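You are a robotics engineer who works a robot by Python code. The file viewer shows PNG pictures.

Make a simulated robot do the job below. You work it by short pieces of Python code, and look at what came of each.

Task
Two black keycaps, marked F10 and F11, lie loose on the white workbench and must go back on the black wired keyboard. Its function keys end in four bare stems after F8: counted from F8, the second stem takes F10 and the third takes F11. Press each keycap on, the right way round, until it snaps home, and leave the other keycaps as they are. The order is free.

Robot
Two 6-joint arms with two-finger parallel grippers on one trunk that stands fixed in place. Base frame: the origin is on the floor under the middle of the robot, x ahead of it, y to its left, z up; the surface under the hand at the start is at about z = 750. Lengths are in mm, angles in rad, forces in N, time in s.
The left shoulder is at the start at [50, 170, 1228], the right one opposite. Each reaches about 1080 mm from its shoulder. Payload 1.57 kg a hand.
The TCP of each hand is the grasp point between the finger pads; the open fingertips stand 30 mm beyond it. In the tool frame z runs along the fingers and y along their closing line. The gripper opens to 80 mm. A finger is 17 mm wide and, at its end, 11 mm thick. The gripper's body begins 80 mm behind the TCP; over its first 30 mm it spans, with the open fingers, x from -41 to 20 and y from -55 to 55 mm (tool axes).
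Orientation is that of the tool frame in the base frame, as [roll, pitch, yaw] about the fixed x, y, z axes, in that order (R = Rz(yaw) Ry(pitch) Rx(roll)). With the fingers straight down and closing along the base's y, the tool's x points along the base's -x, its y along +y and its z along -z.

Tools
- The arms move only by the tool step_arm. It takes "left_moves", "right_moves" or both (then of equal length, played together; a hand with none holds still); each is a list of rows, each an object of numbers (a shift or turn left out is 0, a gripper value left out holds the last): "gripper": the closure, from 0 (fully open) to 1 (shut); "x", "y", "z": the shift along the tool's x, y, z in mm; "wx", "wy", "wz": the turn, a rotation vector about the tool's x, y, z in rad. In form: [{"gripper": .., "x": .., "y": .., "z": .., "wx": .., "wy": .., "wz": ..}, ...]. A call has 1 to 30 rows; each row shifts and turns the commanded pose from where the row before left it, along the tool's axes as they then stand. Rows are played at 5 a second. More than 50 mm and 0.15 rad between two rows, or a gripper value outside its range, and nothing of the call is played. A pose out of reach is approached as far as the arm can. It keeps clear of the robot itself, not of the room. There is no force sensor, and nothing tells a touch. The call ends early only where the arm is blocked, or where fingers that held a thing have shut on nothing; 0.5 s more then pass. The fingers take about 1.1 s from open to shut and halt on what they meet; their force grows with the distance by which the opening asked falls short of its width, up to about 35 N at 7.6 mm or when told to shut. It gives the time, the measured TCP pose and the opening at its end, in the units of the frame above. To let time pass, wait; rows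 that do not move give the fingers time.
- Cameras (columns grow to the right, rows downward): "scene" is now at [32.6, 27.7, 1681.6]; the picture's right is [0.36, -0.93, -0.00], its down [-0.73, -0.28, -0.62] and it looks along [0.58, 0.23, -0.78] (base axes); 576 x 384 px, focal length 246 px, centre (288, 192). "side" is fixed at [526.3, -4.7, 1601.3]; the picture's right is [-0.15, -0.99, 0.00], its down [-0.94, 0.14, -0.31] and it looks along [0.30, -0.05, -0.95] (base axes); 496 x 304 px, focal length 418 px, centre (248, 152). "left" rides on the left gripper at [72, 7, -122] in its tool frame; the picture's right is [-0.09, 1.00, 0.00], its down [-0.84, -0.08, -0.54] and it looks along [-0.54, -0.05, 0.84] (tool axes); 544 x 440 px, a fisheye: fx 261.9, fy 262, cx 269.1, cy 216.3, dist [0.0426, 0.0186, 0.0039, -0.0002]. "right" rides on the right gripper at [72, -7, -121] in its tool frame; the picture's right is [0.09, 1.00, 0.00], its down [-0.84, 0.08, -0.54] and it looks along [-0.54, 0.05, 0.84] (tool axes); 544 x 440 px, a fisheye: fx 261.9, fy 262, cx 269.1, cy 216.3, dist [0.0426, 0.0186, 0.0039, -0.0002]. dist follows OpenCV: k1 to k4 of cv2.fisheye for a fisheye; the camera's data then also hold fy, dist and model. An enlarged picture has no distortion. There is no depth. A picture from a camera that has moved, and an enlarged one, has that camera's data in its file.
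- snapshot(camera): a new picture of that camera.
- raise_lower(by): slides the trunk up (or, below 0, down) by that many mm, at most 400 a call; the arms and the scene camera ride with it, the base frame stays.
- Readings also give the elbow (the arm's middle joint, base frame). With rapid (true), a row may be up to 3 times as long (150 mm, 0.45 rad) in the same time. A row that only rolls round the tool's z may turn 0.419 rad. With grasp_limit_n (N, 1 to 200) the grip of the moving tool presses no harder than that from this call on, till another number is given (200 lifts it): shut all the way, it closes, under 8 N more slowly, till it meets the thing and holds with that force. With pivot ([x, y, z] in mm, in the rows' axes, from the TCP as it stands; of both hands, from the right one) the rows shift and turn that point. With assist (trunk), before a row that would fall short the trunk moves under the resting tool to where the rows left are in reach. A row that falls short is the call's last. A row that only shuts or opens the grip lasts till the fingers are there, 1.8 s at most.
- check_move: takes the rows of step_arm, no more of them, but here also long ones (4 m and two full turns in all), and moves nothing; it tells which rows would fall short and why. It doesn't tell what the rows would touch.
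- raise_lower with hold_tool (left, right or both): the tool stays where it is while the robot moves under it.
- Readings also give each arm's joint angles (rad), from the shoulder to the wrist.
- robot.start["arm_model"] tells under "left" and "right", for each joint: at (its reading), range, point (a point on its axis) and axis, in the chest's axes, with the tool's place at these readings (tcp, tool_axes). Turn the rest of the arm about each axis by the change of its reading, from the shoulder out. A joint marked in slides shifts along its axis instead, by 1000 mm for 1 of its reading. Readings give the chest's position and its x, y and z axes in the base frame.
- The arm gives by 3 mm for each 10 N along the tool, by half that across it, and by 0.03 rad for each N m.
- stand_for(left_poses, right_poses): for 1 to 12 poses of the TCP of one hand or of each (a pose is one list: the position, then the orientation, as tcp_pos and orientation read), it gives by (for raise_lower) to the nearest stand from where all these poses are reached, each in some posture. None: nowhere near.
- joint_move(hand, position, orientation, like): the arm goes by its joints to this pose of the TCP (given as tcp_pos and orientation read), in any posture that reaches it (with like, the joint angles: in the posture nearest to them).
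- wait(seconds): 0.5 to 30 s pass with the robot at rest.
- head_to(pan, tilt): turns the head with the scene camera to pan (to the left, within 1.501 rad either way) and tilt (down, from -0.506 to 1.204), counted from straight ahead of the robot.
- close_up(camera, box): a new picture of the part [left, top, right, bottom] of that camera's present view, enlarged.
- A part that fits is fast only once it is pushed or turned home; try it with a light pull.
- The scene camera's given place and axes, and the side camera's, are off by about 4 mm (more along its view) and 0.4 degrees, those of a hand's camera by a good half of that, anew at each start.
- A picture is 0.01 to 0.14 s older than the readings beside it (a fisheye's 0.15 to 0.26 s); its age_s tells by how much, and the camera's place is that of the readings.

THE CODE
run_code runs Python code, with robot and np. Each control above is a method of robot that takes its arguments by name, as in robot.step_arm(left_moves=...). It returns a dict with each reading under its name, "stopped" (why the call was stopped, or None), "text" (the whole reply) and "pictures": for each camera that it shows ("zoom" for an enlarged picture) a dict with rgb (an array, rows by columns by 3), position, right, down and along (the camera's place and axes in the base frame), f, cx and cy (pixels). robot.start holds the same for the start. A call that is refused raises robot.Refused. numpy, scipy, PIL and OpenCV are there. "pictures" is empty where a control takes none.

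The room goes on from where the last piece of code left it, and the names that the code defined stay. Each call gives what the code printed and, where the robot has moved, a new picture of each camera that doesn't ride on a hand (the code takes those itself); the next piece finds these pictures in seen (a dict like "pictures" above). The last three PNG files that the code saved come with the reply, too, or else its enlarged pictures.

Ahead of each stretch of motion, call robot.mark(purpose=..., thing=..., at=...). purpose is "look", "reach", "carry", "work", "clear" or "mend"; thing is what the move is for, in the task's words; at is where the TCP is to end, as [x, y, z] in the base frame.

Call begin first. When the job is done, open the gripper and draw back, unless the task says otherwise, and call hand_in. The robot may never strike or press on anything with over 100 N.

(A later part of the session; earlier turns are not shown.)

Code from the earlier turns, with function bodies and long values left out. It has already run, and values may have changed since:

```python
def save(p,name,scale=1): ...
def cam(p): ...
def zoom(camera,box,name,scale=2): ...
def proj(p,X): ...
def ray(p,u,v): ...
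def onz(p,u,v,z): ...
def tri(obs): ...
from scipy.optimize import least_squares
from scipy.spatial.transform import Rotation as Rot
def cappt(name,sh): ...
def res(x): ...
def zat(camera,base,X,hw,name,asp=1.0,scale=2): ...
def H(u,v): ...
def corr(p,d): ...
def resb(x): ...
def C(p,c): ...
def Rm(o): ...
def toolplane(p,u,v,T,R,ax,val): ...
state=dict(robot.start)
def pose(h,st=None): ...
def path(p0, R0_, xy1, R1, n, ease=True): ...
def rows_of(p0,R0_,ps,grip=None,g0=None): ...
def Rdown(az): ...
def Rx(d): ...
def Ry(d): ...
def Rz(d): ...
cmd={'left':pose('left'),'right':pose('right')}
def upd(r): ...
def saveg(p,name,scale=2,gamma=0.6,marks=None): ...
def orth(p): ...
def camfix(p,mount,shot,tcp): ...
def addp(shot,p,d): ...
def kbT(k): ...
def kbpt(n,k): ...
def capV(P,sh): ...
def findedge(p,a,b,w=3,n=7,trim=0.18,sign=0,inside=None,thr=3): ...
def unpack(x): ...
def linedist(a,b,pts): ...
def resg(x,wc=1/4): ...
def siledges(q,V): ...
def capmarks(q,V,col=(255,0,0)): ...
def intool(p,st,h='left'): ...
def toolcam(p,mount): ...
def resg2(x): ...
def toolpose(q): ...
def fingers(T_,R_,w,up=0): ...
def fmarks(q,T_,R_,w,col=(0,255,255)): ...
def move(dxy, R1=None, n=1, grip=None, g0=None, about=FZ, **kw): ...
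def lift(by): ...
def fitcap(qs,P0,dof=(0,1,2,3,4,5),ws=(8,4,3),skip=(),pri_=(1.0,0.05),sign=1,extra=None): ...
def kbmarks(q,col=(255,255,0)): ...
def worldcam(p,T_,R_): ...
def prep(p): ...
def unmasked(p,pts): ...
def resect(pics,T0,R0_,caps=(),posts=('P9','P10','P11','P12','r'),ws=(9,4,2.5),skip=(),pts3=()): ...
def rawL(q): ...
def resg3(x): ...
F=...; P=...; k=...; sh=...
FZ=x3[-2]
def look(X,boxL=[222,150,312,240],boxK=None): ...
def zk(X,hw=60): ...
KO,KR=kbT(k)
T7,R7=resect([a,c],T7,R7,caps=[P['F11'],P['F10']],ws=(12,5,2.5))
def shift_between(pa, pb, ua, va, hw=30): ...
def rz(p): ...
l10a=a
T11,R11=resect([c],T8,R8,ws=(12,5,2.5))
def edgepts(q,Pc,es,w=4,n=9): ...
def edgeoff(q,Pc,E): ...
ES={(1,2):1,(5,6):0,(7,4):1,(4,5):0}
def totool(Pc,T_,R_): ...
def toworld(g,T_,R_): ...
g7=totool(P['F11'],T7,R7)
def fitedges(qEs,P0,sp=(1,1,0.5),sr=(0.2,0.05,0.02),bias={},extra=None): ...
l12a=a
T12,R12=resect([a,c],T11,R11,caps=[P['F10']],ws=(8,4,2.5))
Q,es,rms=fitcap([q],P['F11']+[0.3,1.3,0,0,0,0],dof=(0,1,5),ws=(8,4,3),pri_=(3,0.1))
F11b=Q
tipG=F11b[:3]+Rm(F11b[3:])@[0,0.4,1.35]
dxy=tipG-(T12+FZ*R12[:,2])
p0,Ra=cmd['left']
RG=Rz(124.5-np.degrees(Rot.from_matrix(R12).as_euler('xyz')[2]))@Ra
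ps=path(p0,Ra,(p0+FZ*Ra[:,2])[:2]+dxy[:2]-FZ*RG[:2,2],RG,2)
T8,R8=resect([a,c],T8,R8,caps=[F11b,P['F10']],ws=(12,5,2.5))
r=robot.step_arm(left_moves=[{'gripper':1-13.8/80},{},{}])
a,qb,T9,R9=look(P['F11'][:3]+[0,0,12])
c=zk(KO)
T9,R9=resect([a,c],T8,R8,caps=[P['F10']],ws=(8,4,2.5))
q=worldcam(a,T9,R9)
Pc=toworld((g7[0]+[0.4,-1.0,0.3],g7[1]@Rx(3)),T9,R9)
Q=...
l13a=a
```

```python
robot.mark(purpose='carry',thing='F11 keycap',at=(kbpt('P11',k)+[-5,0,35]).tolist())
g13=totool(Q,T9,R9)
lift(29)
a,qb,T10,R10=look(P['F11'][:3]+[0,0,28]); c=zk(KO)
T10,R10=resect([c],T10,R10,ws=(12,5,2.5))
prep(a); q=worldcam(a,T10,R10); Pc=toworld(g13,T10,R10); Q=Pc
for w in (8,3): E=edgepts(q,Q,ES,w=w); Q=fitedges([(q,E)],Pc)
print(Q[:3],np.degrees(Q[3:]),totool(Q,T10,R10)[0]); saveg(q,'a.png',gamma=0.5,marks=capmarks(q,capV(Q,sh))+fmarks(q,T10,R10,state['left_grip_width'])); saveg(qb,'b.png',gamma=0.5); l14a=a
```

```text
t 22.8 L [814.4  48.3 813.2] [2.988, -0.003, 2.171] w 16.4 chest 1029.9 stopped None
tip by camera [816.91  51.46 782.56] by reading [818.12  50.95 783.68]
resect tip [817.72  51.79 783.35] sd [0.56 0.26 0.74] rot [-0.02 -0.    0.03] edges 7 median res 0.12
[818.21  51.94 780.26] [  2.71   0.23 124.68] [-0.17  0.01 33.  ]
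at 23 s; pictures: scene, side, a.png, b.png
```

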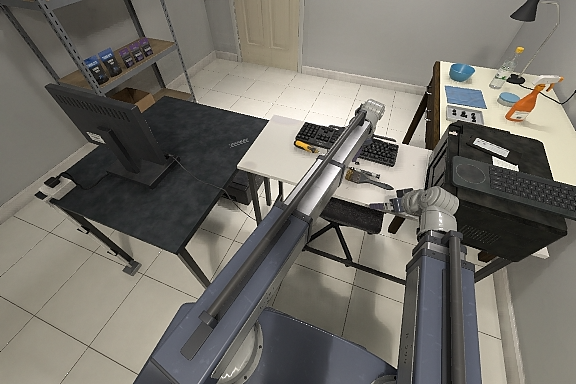

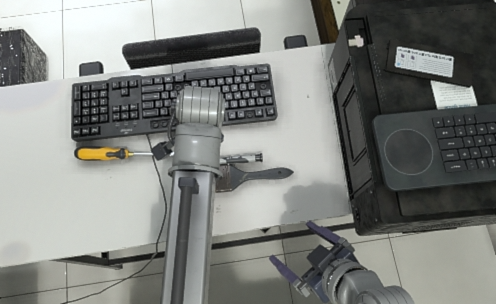

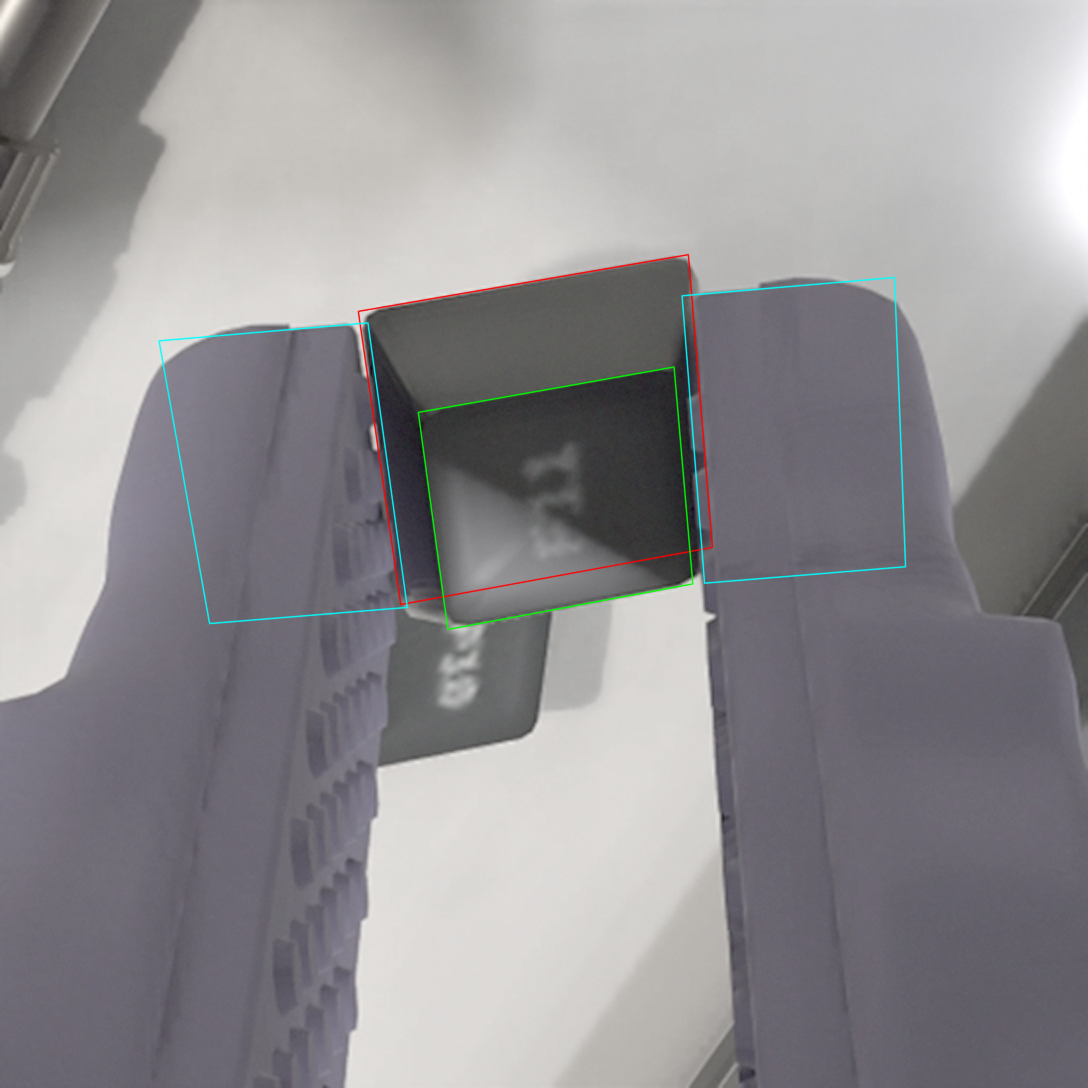

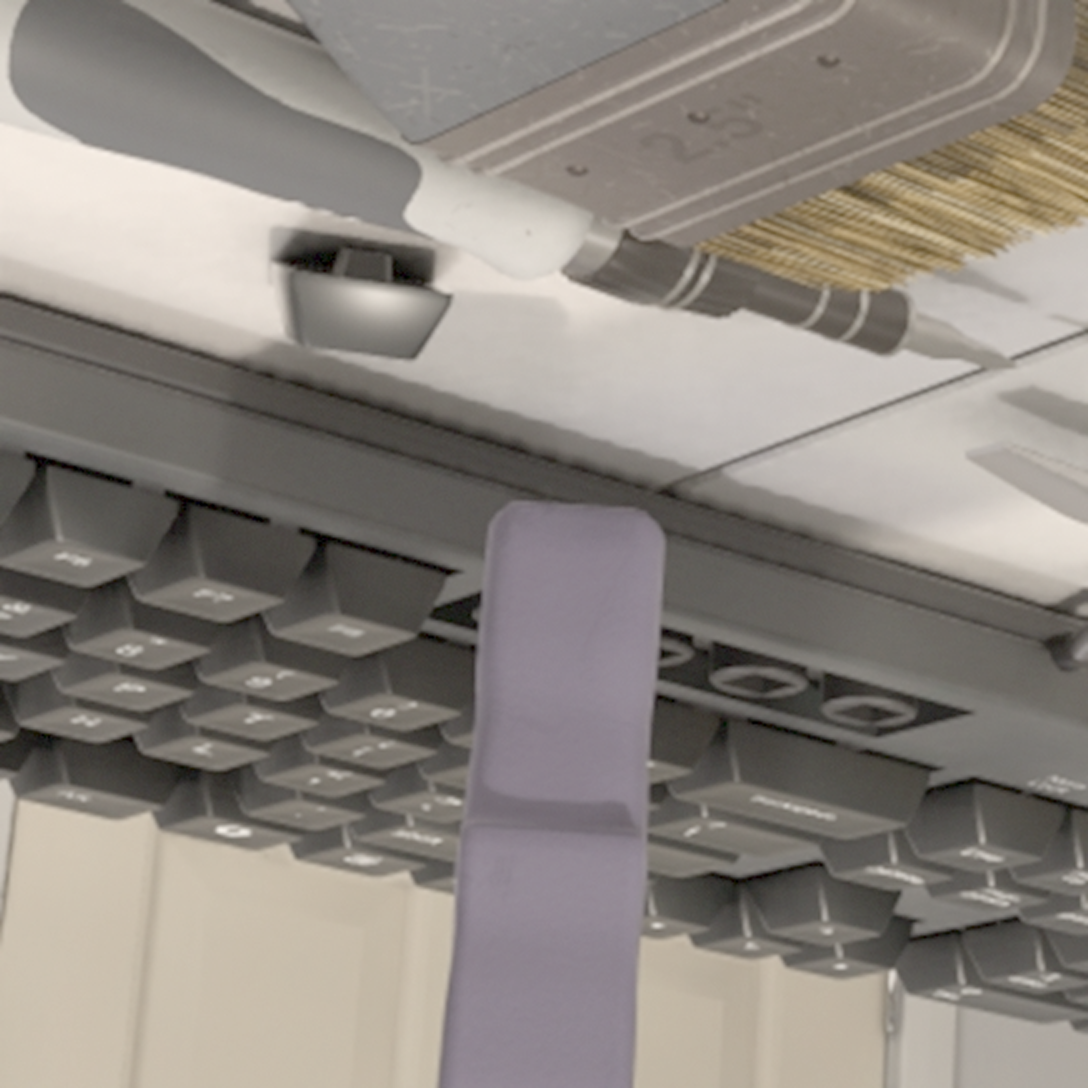

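```python
a=zoom('left',[222,150,312,240],'a.png'); prep(a); q=worldcam(a,T10,R10); Q=Pc
for w in (8,3): E=edgepts(q,Q,ES,w=w); Q=fitedges([(q,E)],Pc)
print(Q[:3],np.degrees(Q[3:]),totool(Q,T10,R10)[0]); saveg(a,'a.png',gamma=0.5)
for p in (l13a,l14a,a):
    q=worldcam(p,T10,R10); print(edgeoff(q,Pc,edgepts(q,Pc,ES,w=7)))
# plan of the carry
g=totool(Q,T10,R10); Rt=KR@g[1].T; P11=kbpt('P11',k); P10=kbpt('P10',k)
print(np.degrees(Rot.from_matrix(Rt).as_euler('xyz')),P11)
```

```text
[818.19  51.93 780.28] [  2.88   0.25 124.58] [-0.16 -0.01 32.98]
{(1, 2): array([ 0.1,  0.1, -0.1,  0.1,  0.1, -0.1,  0.2,  0. ,  0. ]), (5, 6): array([-0.1, -0.1,  0.1,  0.1, -0.1,  0. ,  0. ,  0. ,  0.1]), (7, 4): array([ 0.1,  0.1,  0. , -0. ,  0.2,  0. , -0. , -0. ,  0. ]), (4, 5): array([ 0.2, -0.1,  0. , -0.1, -0.1,  0. ,  0. , -0.1,  0.2])}
{(1, 2): array([-0.4, -0.8, -1.1, -1.4, -1.8, -2.1, -2.4, -2.7, -3. ]), (5, 6): array([-0.8, -1.2, -1.3, -1.7, -1.8, -2.1, -2.3, -2.6, -2.8]), (7, 4): array([3.2, 2.9, 2.8, 2.5, 2. , 2.4, 2.3, 1.7, 1.2]), (4, 5): array([4.8, 4.7, 4.7, 4.7, 4.7, 4.7, 4.8, 4.8, 4.8])}
{(1, 2): array([-0.4, -0.8, -1.1, -1.4, -1.8, -2.1, -2.4, -2.7, -2.9]), (5, 6): array([-0.8, -1.2, -1.4, -1.6, -1.9, -2.1, -2.4, -2.5, -2.9]), (7, 4): array([3.2, 2.9, 2.8, 2.5, 2. , 2.3, 2.3, 1.6, 1.2]), (4, 5): array([4.8, 4.7, 4.8, 4.8, 4.8, 4.9, 4.9, 4.9, 4.9])}
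[168.3   -0.41  88.07] [883.56 126.47 766.  ]
at 23 s; pictures: a.png
```

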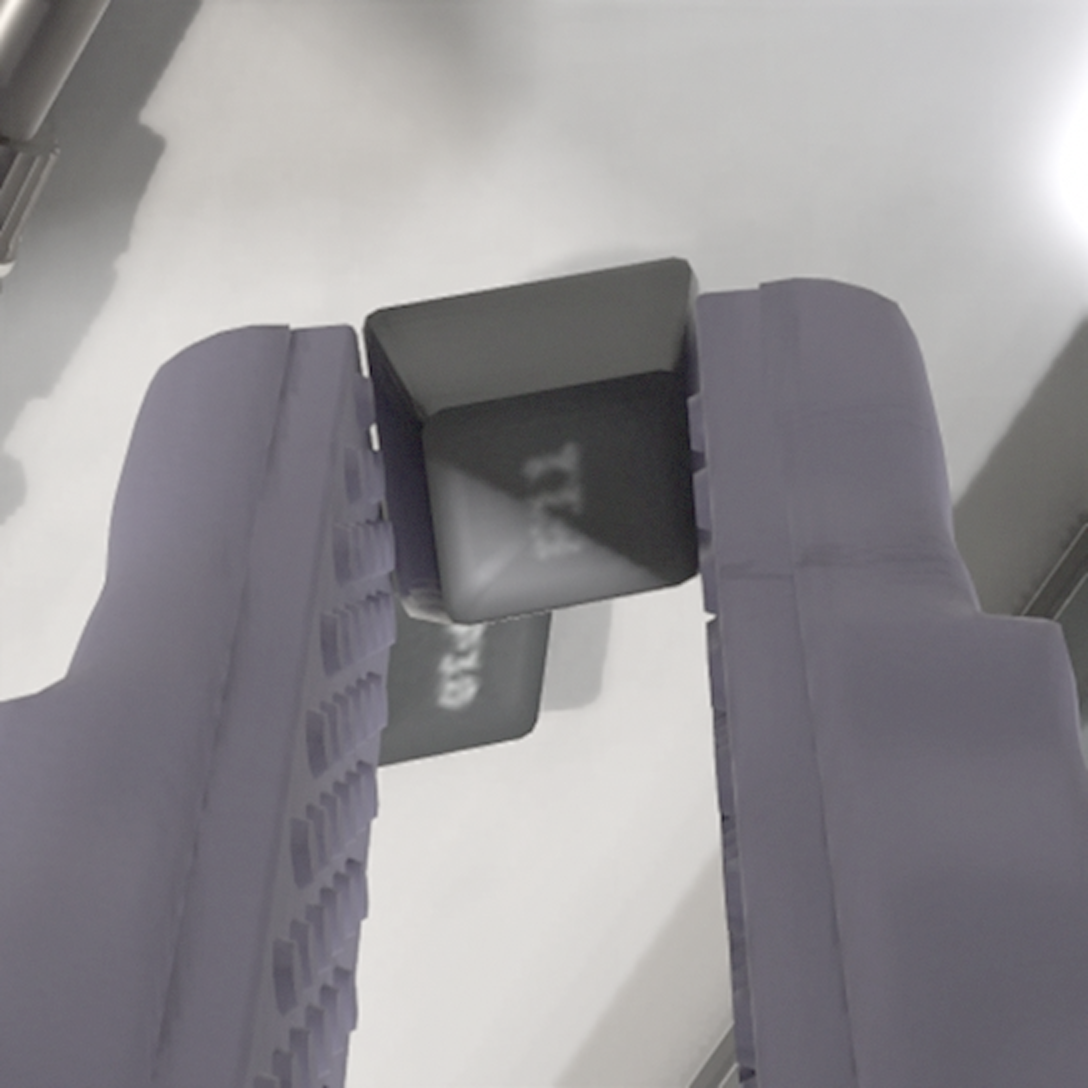

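```python
def goto(Tv,Rv,pt_tool,target,Rt,n,grip=None,g0=None,extra=(),**kw):
    # Tv,Rv: pose as seen; bring the tool point pt_tool over target (xy) with orientation Rt
    p0,Ra=cmd['left']; dR=Rv.T@Rt
    ps=path(Tv,Rv,(np.asarray(target)-Rt@pt_tool)[:2],Rt,n)
    rows=rows_of(Tv,Rv,ps,grip,g0)+list(extra)
    ck=robot.check_move(left_moves=rows)['text']
    if 'every row' not in ck: print(ck); raise RuntimeError('short')
    r=robot.step_arm(left_moves=rows,**kw); upd(r); cmd['left']=ps[-1]; return ps[-1]
Rt=Rdown(k[3])@Rx(-12.3)
stem=g[0]+g[1]@[0,0,-3.0]
robot.mark(purpose='carry',thing='F11 keycap',at=(P11+[0,0,-2]-Rt@stem).tolist())
Te,Re=goto(T10,R10,stem,P11,Rt,6)
def inhand(a,T_,R_,g,ES=ES):
    prep(a); q=worldcam(a,T_,R_); Pc=toworld(g,T_,R_); Q=Pc
    for w in (8,3): E=edgepts(q,Q,ES,w=w); Q=fitedges([(q,E)],Pc)
    g2=totool(Q,T_,R_); print('cap',Q[:3],np.degrees(Q[3:]),'in tool',g2[0]); return Q,g2
a,qb,T11,R11=look(P11+[0,0,8]); c=robot.close_up(camera='left',box=[200,100,340,240])['pictures']['zoom']
T11,R11=resect([c],(T11+Te)/2,R11,ws=(8,4,2.5),posts=('P12','P11','r'))
Q,g2=inhand(a,T11,R11,g)
q=worldcam(a,T11,R11); saveg(q,'a.png',gamma=0.5,marks=capmarks(q,capV(Q,sh))+kbmarks(q))
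q=worldcam(c,T11,R11); saveg(q,'c.png',gamma=0.5,marks=kbmarks(q)+[(proj(q,np.array([F[n] for n in('+','0','~','F8')])),(255,0,0),None)])
saveg(qb,'b.png',gamma=0.5,marks=capmarks(qb,capV(Q,sh))+kbmarks(qb)); l15a,l15c,r15=a,c,qb
```

```text
t 24.5 L [878.4 126.2 815. ] [2.923, 0.003, 1.536] w 16.4 chest 1029.9 stopped None
tip by camera [883.45 126.83 785.16] by reading [884.87 125.89 785.84]
resect tip [882.12 125.64 785.17] sd [0.08 0.15 0.3 ] rot [0.   0.   0.57] edges 5 median res 0.12
cap [882.91 125.34 781.85] [-1.57  0.37 88.63] in tool [-0.26  0.06 33.29]
at 24 s; pictures: scene, side, a.png, c.png, b.png
```

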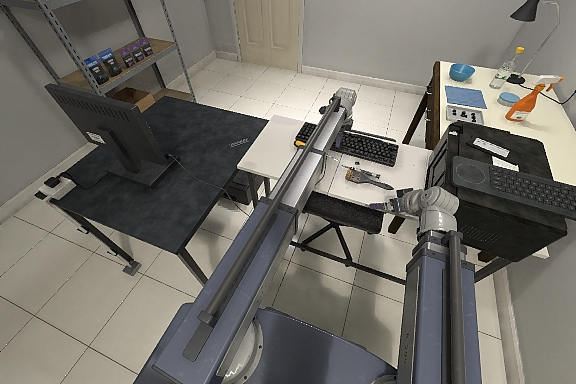

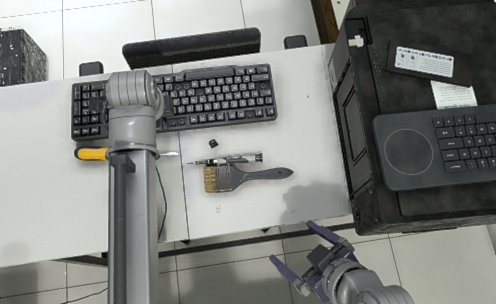

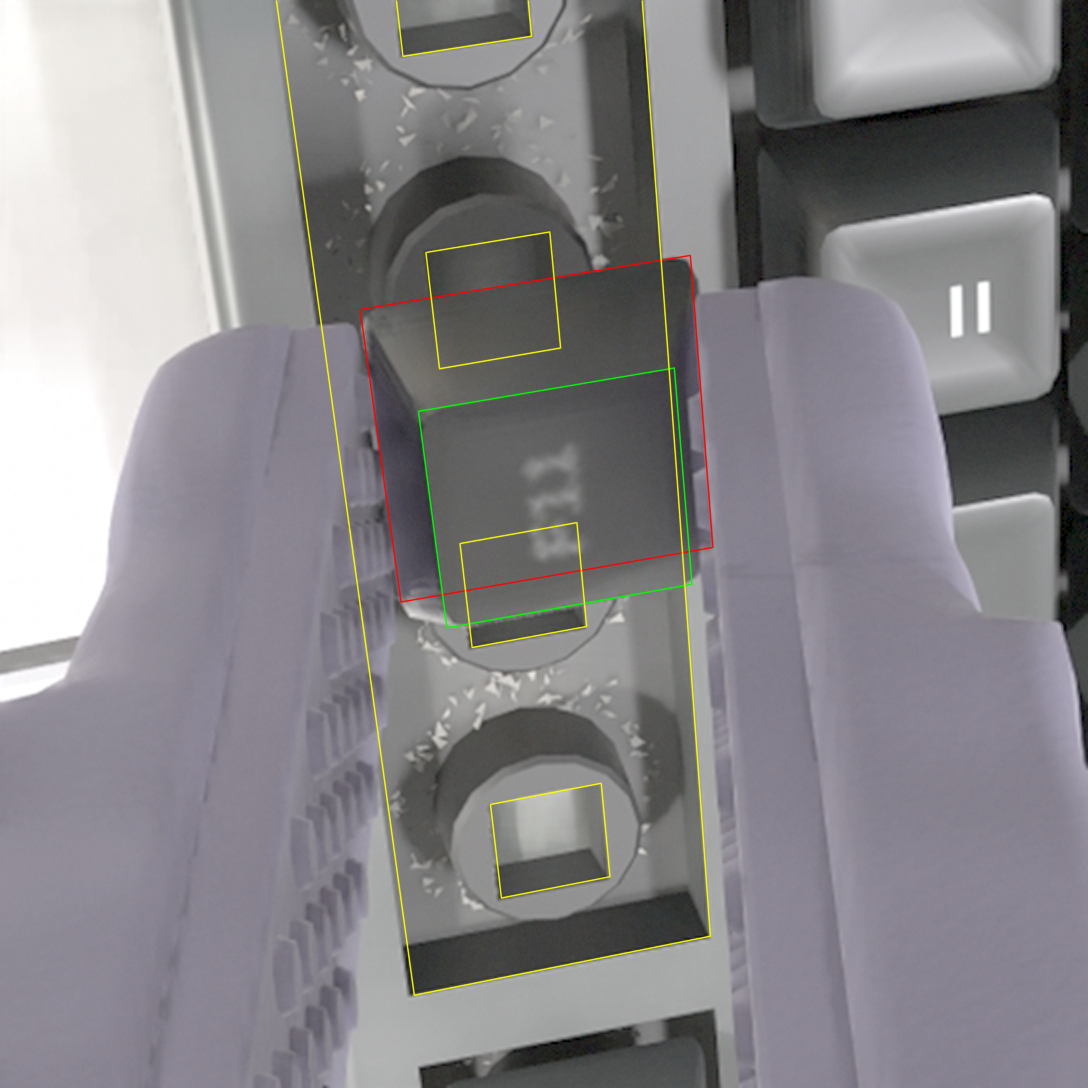

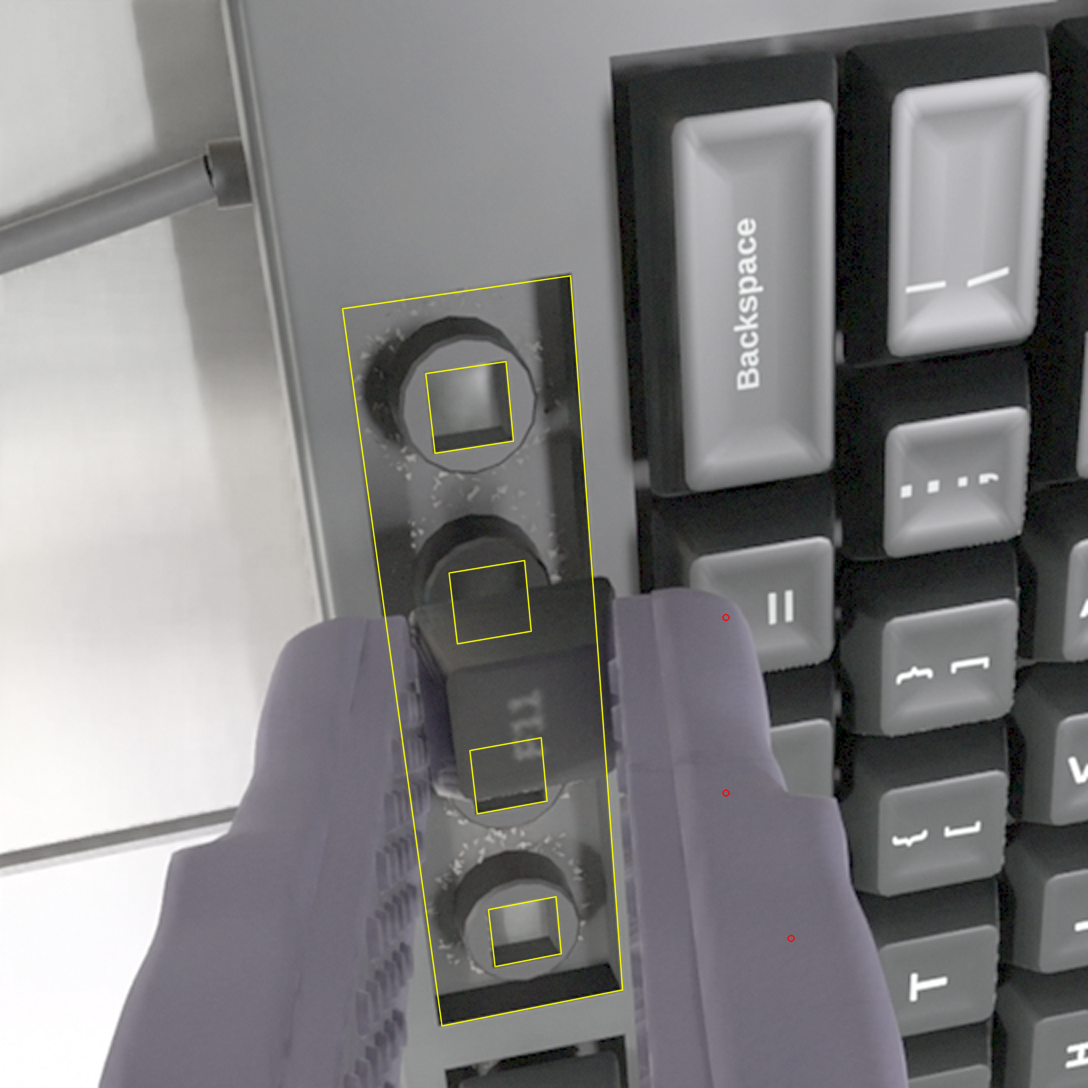

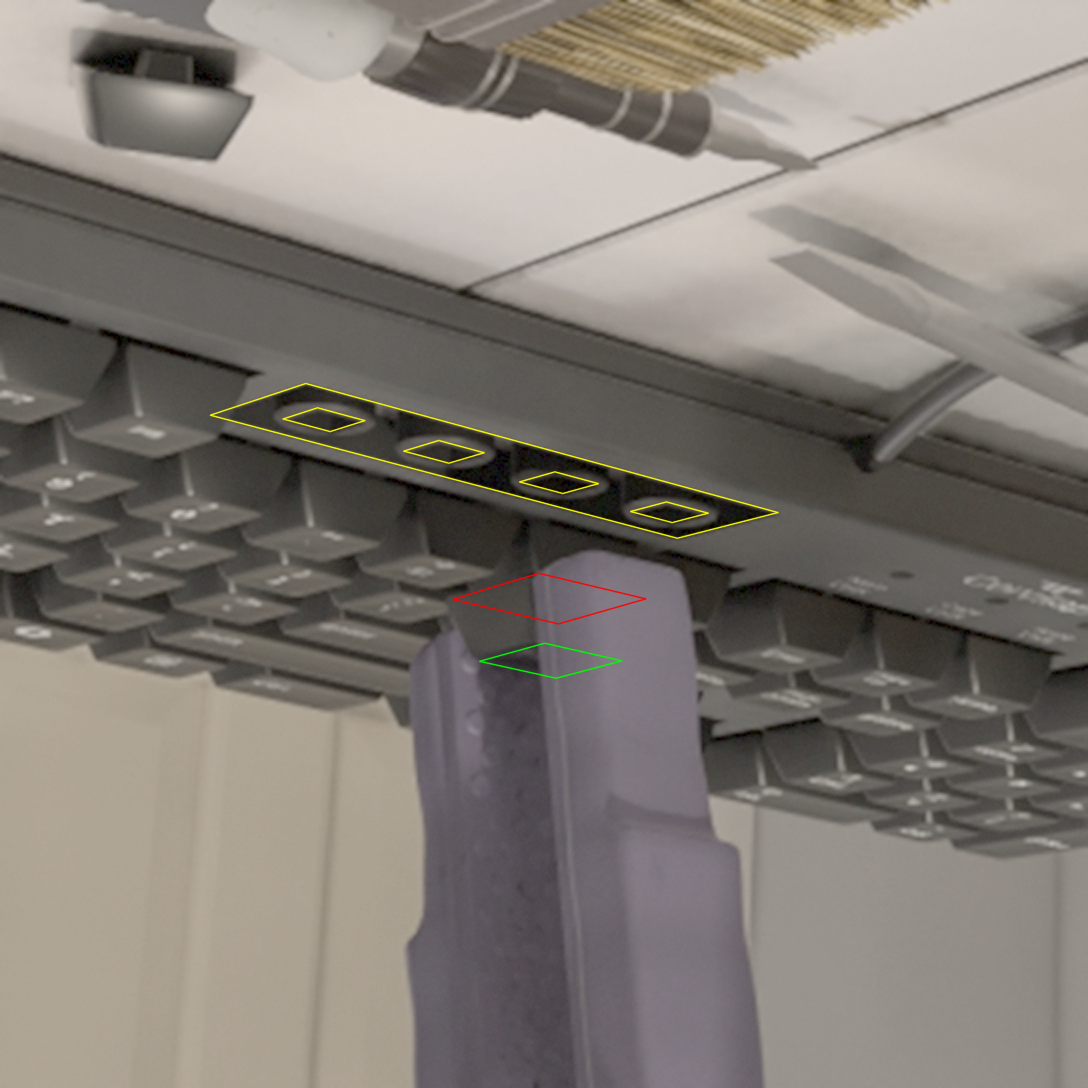

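```python
lift(-10.5)
def rfit(qb,pts):
    # shift the right camera so that named keyboard points match
    def rs(d):
        q=dict(qb); q['position']=qb['position']+d[0]*qb['right']+d[1]*qb['down']
        return np.concatenate([proj(q,X)-np.array(uv) for X,uv in pts])
    d=least_squares(rs,[0,0]).x; q=dict(qb); q['position']=qb['position']+d[0]*qb['right']+d[1]*qb['down']; return q
def survey(Tg,g,target,posts=('P12','P10','P9','r'),ES=ES,boxK=[200,100,340,240]):
    a,qb,T_,R_=look(target+[0,0,8]); c=robot.close_up(camera='left',box=boxK)['pictures']['zoom']
    T_,R_=resect([a,c],(T_+Tg)/2,R_,ws=(9,4,2.5),posts=posts)
    Q,g2=inhand(a,T_,R_,g,ES)
    print('peg rel. to hole (right, rear, up)',KR.T@(Q[:3]+Rm(Q[3:])@[0,0,-3.0]-target),'tool',np.degrees(Rot.from_matrix(R_).as_euler('xyz')))
    q=worldcam(a,T_,R_); saveg(q,'a.png',gamma=0.5,marks=capmarks(q,capV(Q,sh))+kbmarks(q))
    saveg(qb,'b.png',gamma=0.45,marks=capmarks(qb,capV(Q,sh))+kbmarks(qb)); saveg(qb,'c.png',gamma=0.45)
    return a,c,qb,T_,R_,Q,g2
a,c,qb,T12,R12,Q,g3=survey(Te+[0,0,-10.5],g,P11)
```

```text
t 25.2 L [876.6 126.  803.9] [2.921, 0.003, 1.538] w 16.4 chest 1020.5 stopped None
tip by camera [883.82 125.43 775.87] by reading [883.13 125.7  774.75]
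resect tip [883.05 126.58 777.41] sd [0.05 0.1  0.23] rot [-0.04  0.01 -0.01] edges 14 median res 0.25
cap [883.53 126.51 774.62] [-0.08  0.59 87.93] in tool [-0.05 -0.14 32.7 ]
peg rel. to hole (right, rear, up) [0.   0.02 5.62] tool [167.37   0.22  88.15]
at 25 s; pictures: scene, side, a.png, b.png, c.png
```

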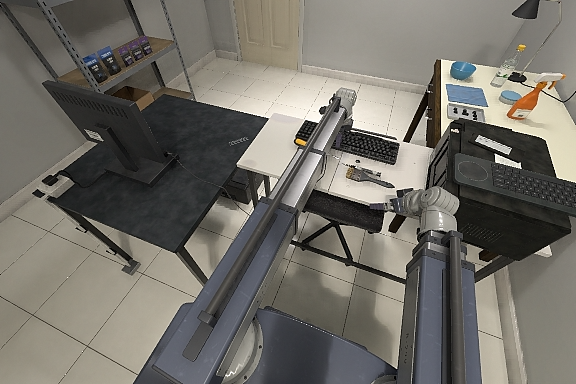

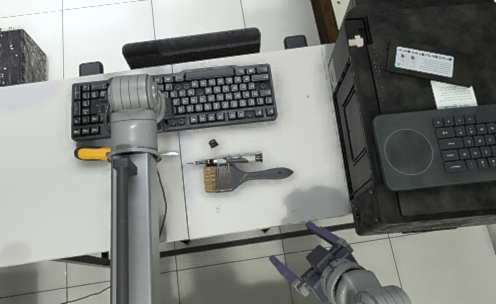

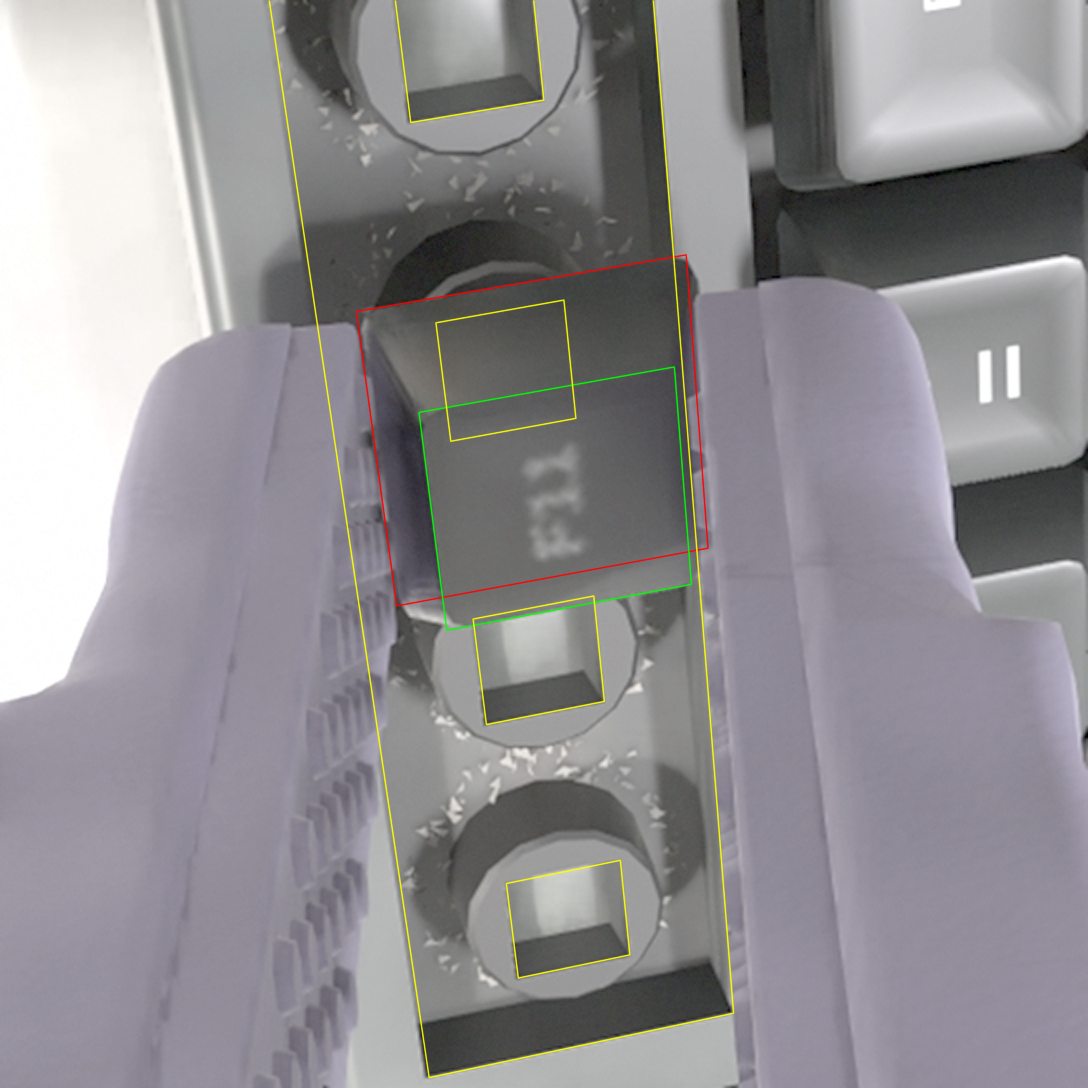

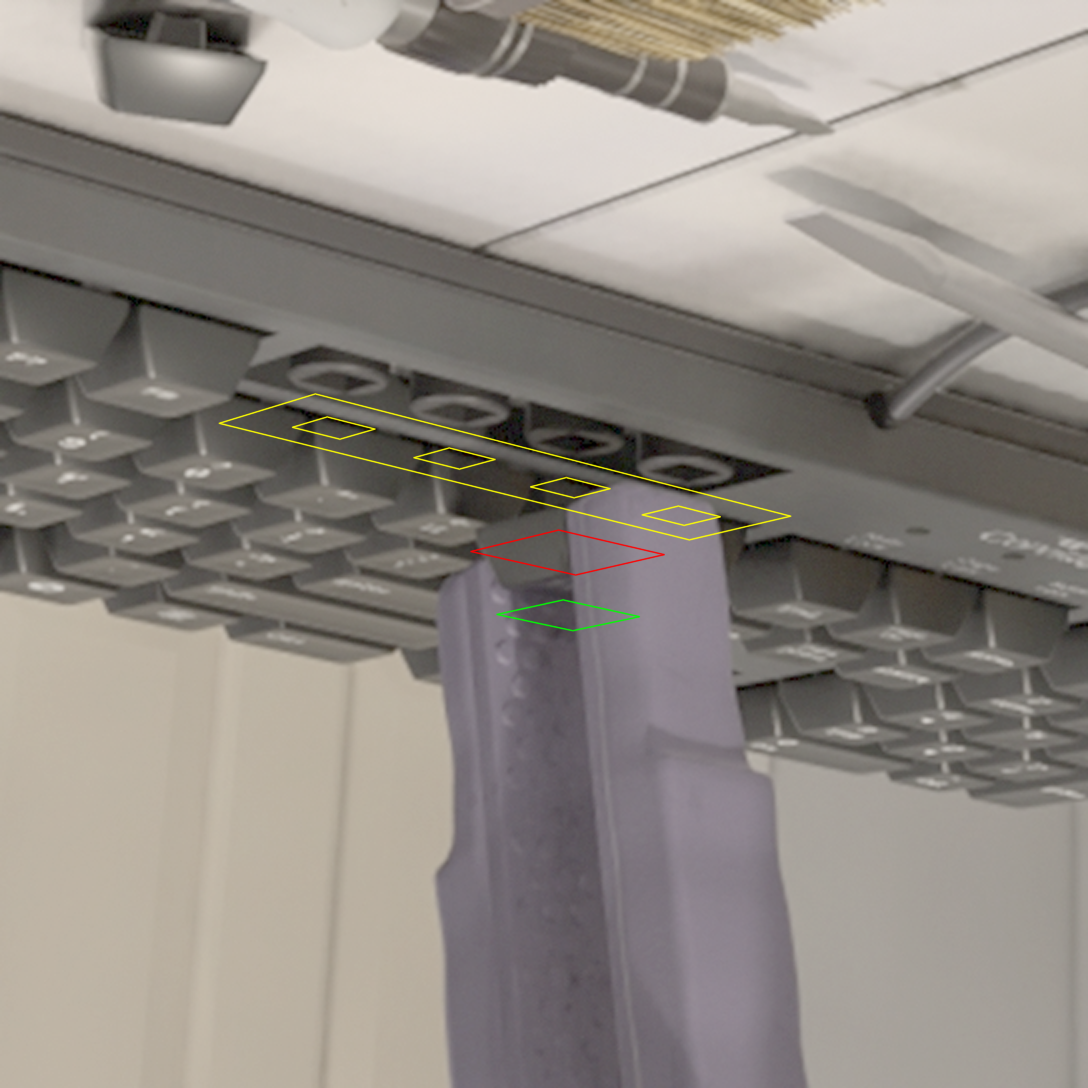

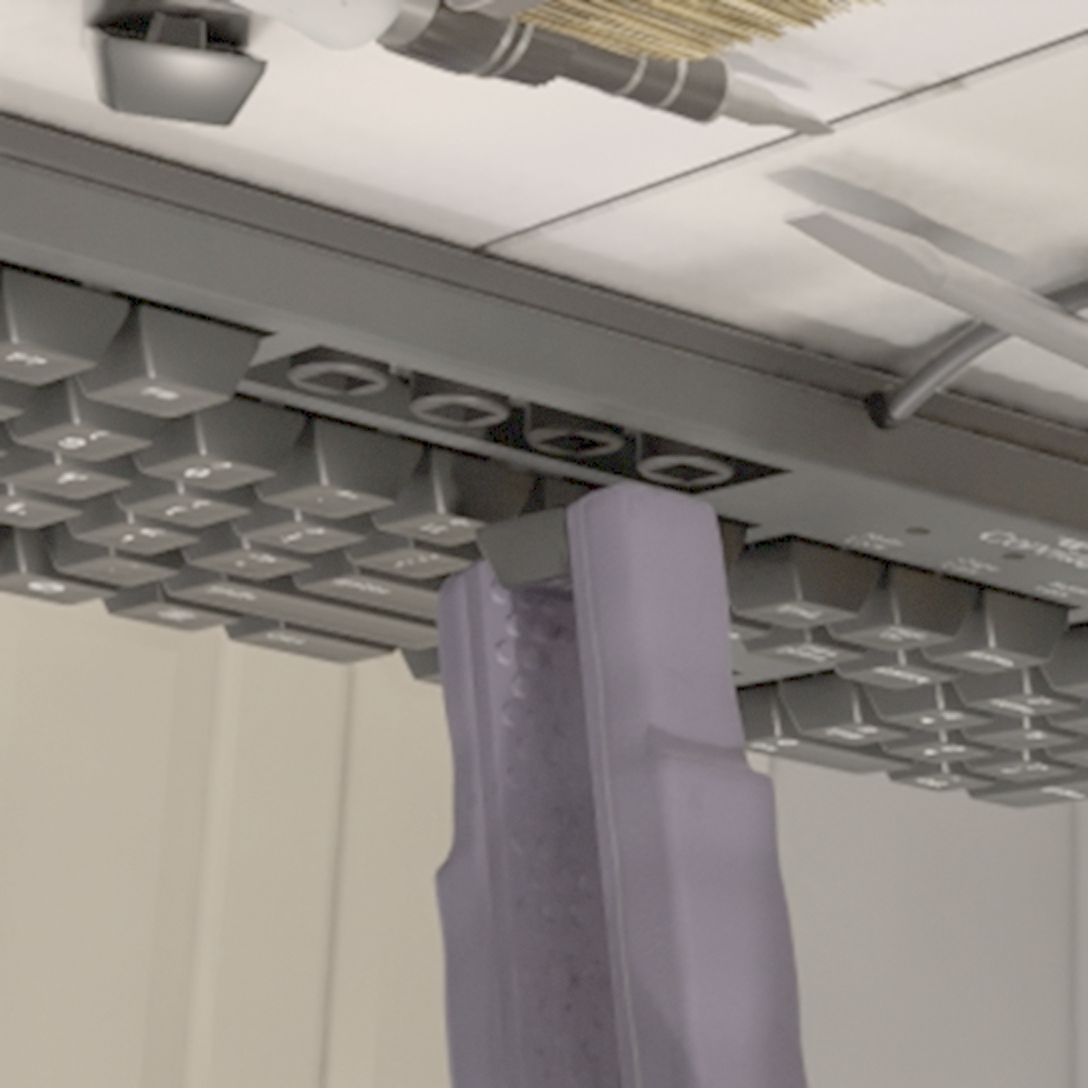

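```python
lift(-3.2); upd(robot.wait(seconds=0.5))
a,c,qb,T13,R13,Q,g3=survey(Te+[0,0,-13.7],g,P11)
```

```text
t 26.0 L [876.  127.5 800.8] [2.923, 0.004, 1.539] w 16.4 chest 1015.2 stopped None
t 26.5 L [876.1 127.5 800.8] [2.921, 0.004, 1.539] w 16.4 chest 1015.3 stopped None
tip by camera [882.73 125.79 770.78] by reading [882.63 127.18 771.65]
resect tip [882.79 127.02 771.09] sd [0.04 0.1  0.2 ] rot [ 0.    0.   -0.01] edges 14 median res 0.13
cap [882.71 126.55 768.05] [ 3.47  2.56 87.95] in tool [-0.46 -0.73 32.83]
peg rel. to hole (right, rear, up) [-0.08  1.03 -0.95] tool [167.39   0.18  88.17]
at 27 s; pictures: scene, side, a.png, b.png, c.png
```

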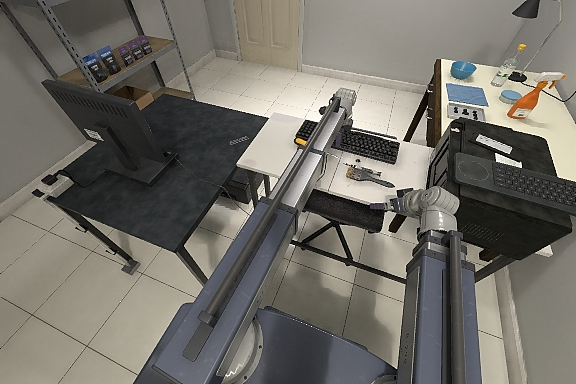

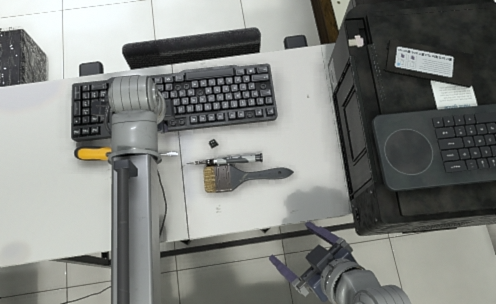

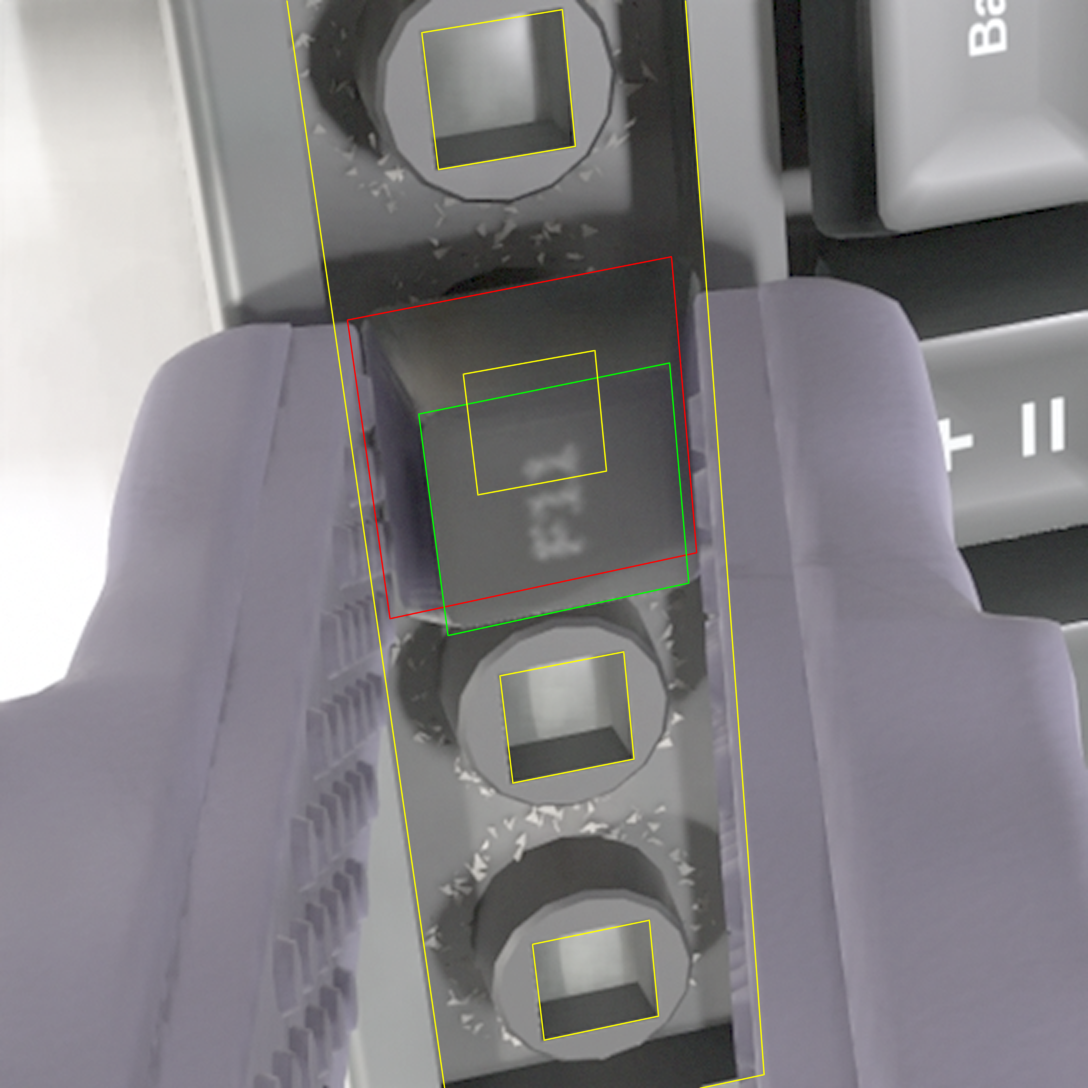

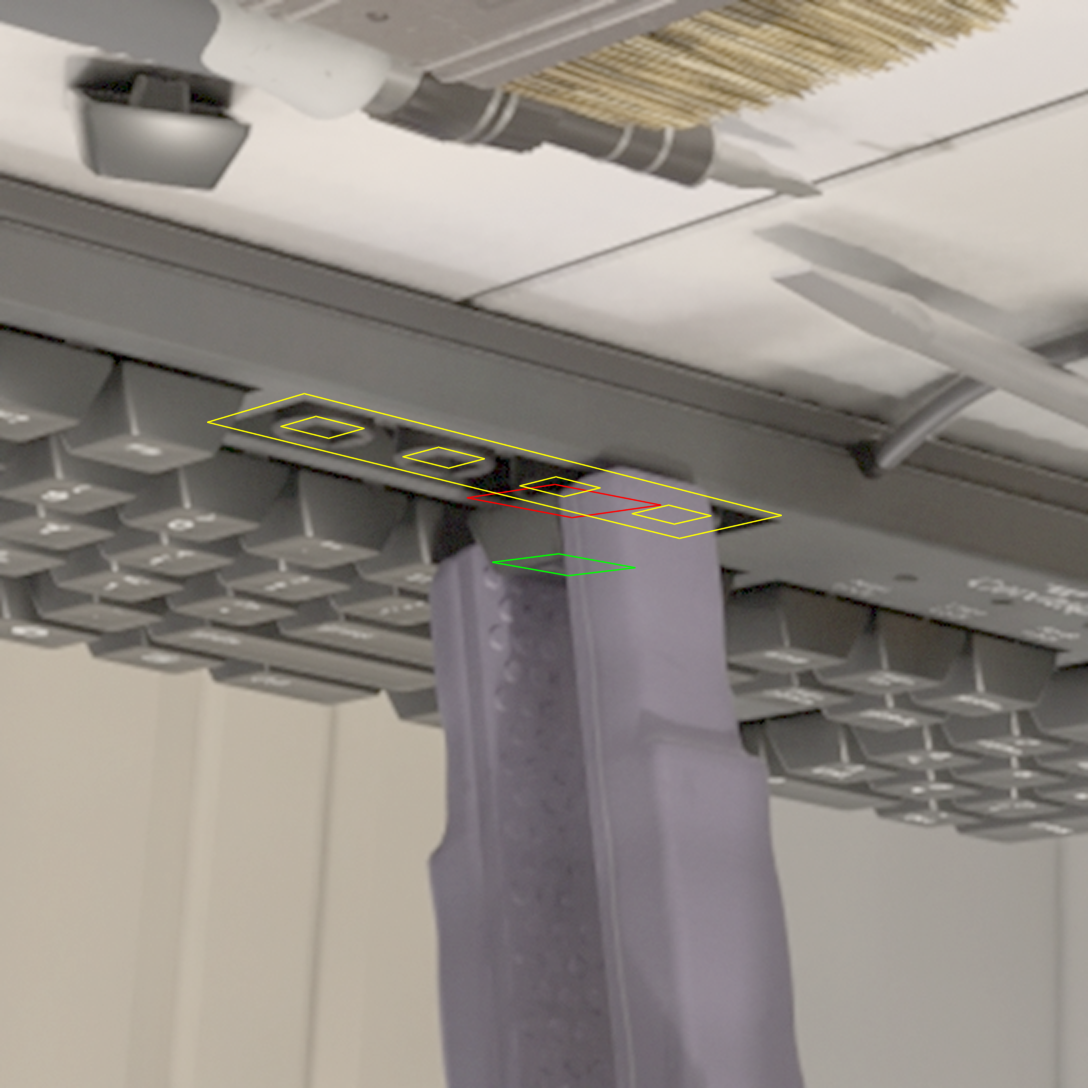

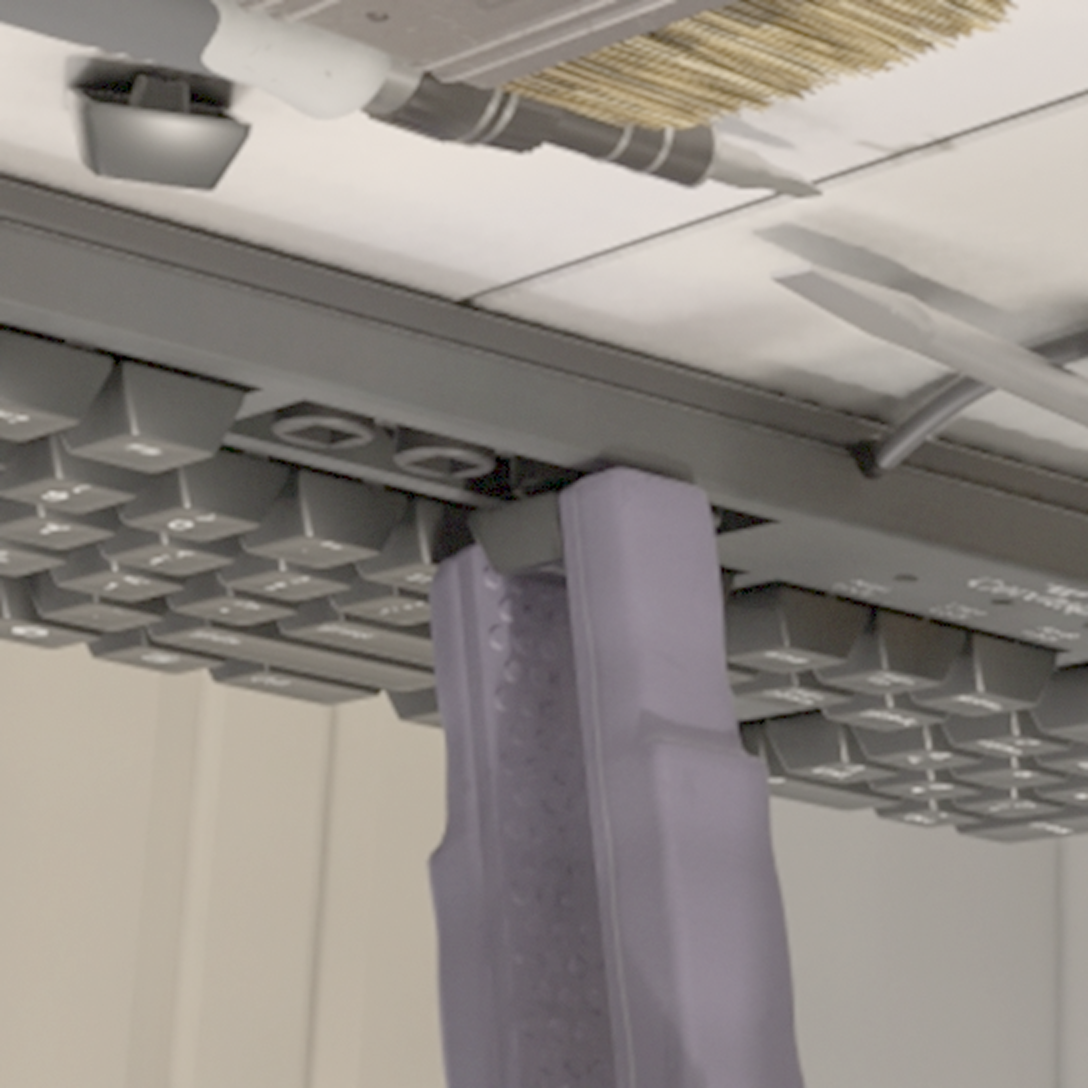

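```python
Qx=toworld(g,T13,R13); print(KR.T@(Qx[:3]+Rm(Qx[3:])@[0,0,-3.0]-P11))
r=robot.step_arm(left_moves=[{'gripper':1-22/80},{},{}]); upd(r)
a,qb,T_,R_=look(P11+[0,0,8]); c=robot.close_up(camera='left',box=[200,100,340,240])['pictures']['zoom']
T14,R14=resect([a,c],T13,R13,ws=(6,4,2.5),posts=('P12','P10','P9','r'))
seat11=np.r_[P11,0,0,np.radians(k[3])]; seat10=np.r_[P10,0,0,np.radians(k[3])]
q=worldcam(a,T14,R14); saveg(q,'a.png',gamma=0.45,marks=capmarks(q,capV(seat11,sh))+kbmarks(q))
saveg(qb,'b.png',gamma=0.45,marks=capmarks(qb,capV(seat11,sh))+kbmarks(qb)); saveg(qb,'c.png',gamma=0.45); l16a,r16=a,qb
```

```text
[ 0.32  0.07 -0.94]
t 27.5 L [877.  125.8 801.4] [2.923, 0.004, 1.539] w 22.2 chest 1015.3 stopped None
tip by camera [883.05 126.76 771.57] by reading [883.47 125.48 772.24]
resect tip [883.18 127.   770.98] sd [0.04 0.1  0.2 ] rot [-0.01  0.01 -0.01] edges 12 median res 0.13
at 28 s; pictures: scene, side, a.png, b.png, c.png
```

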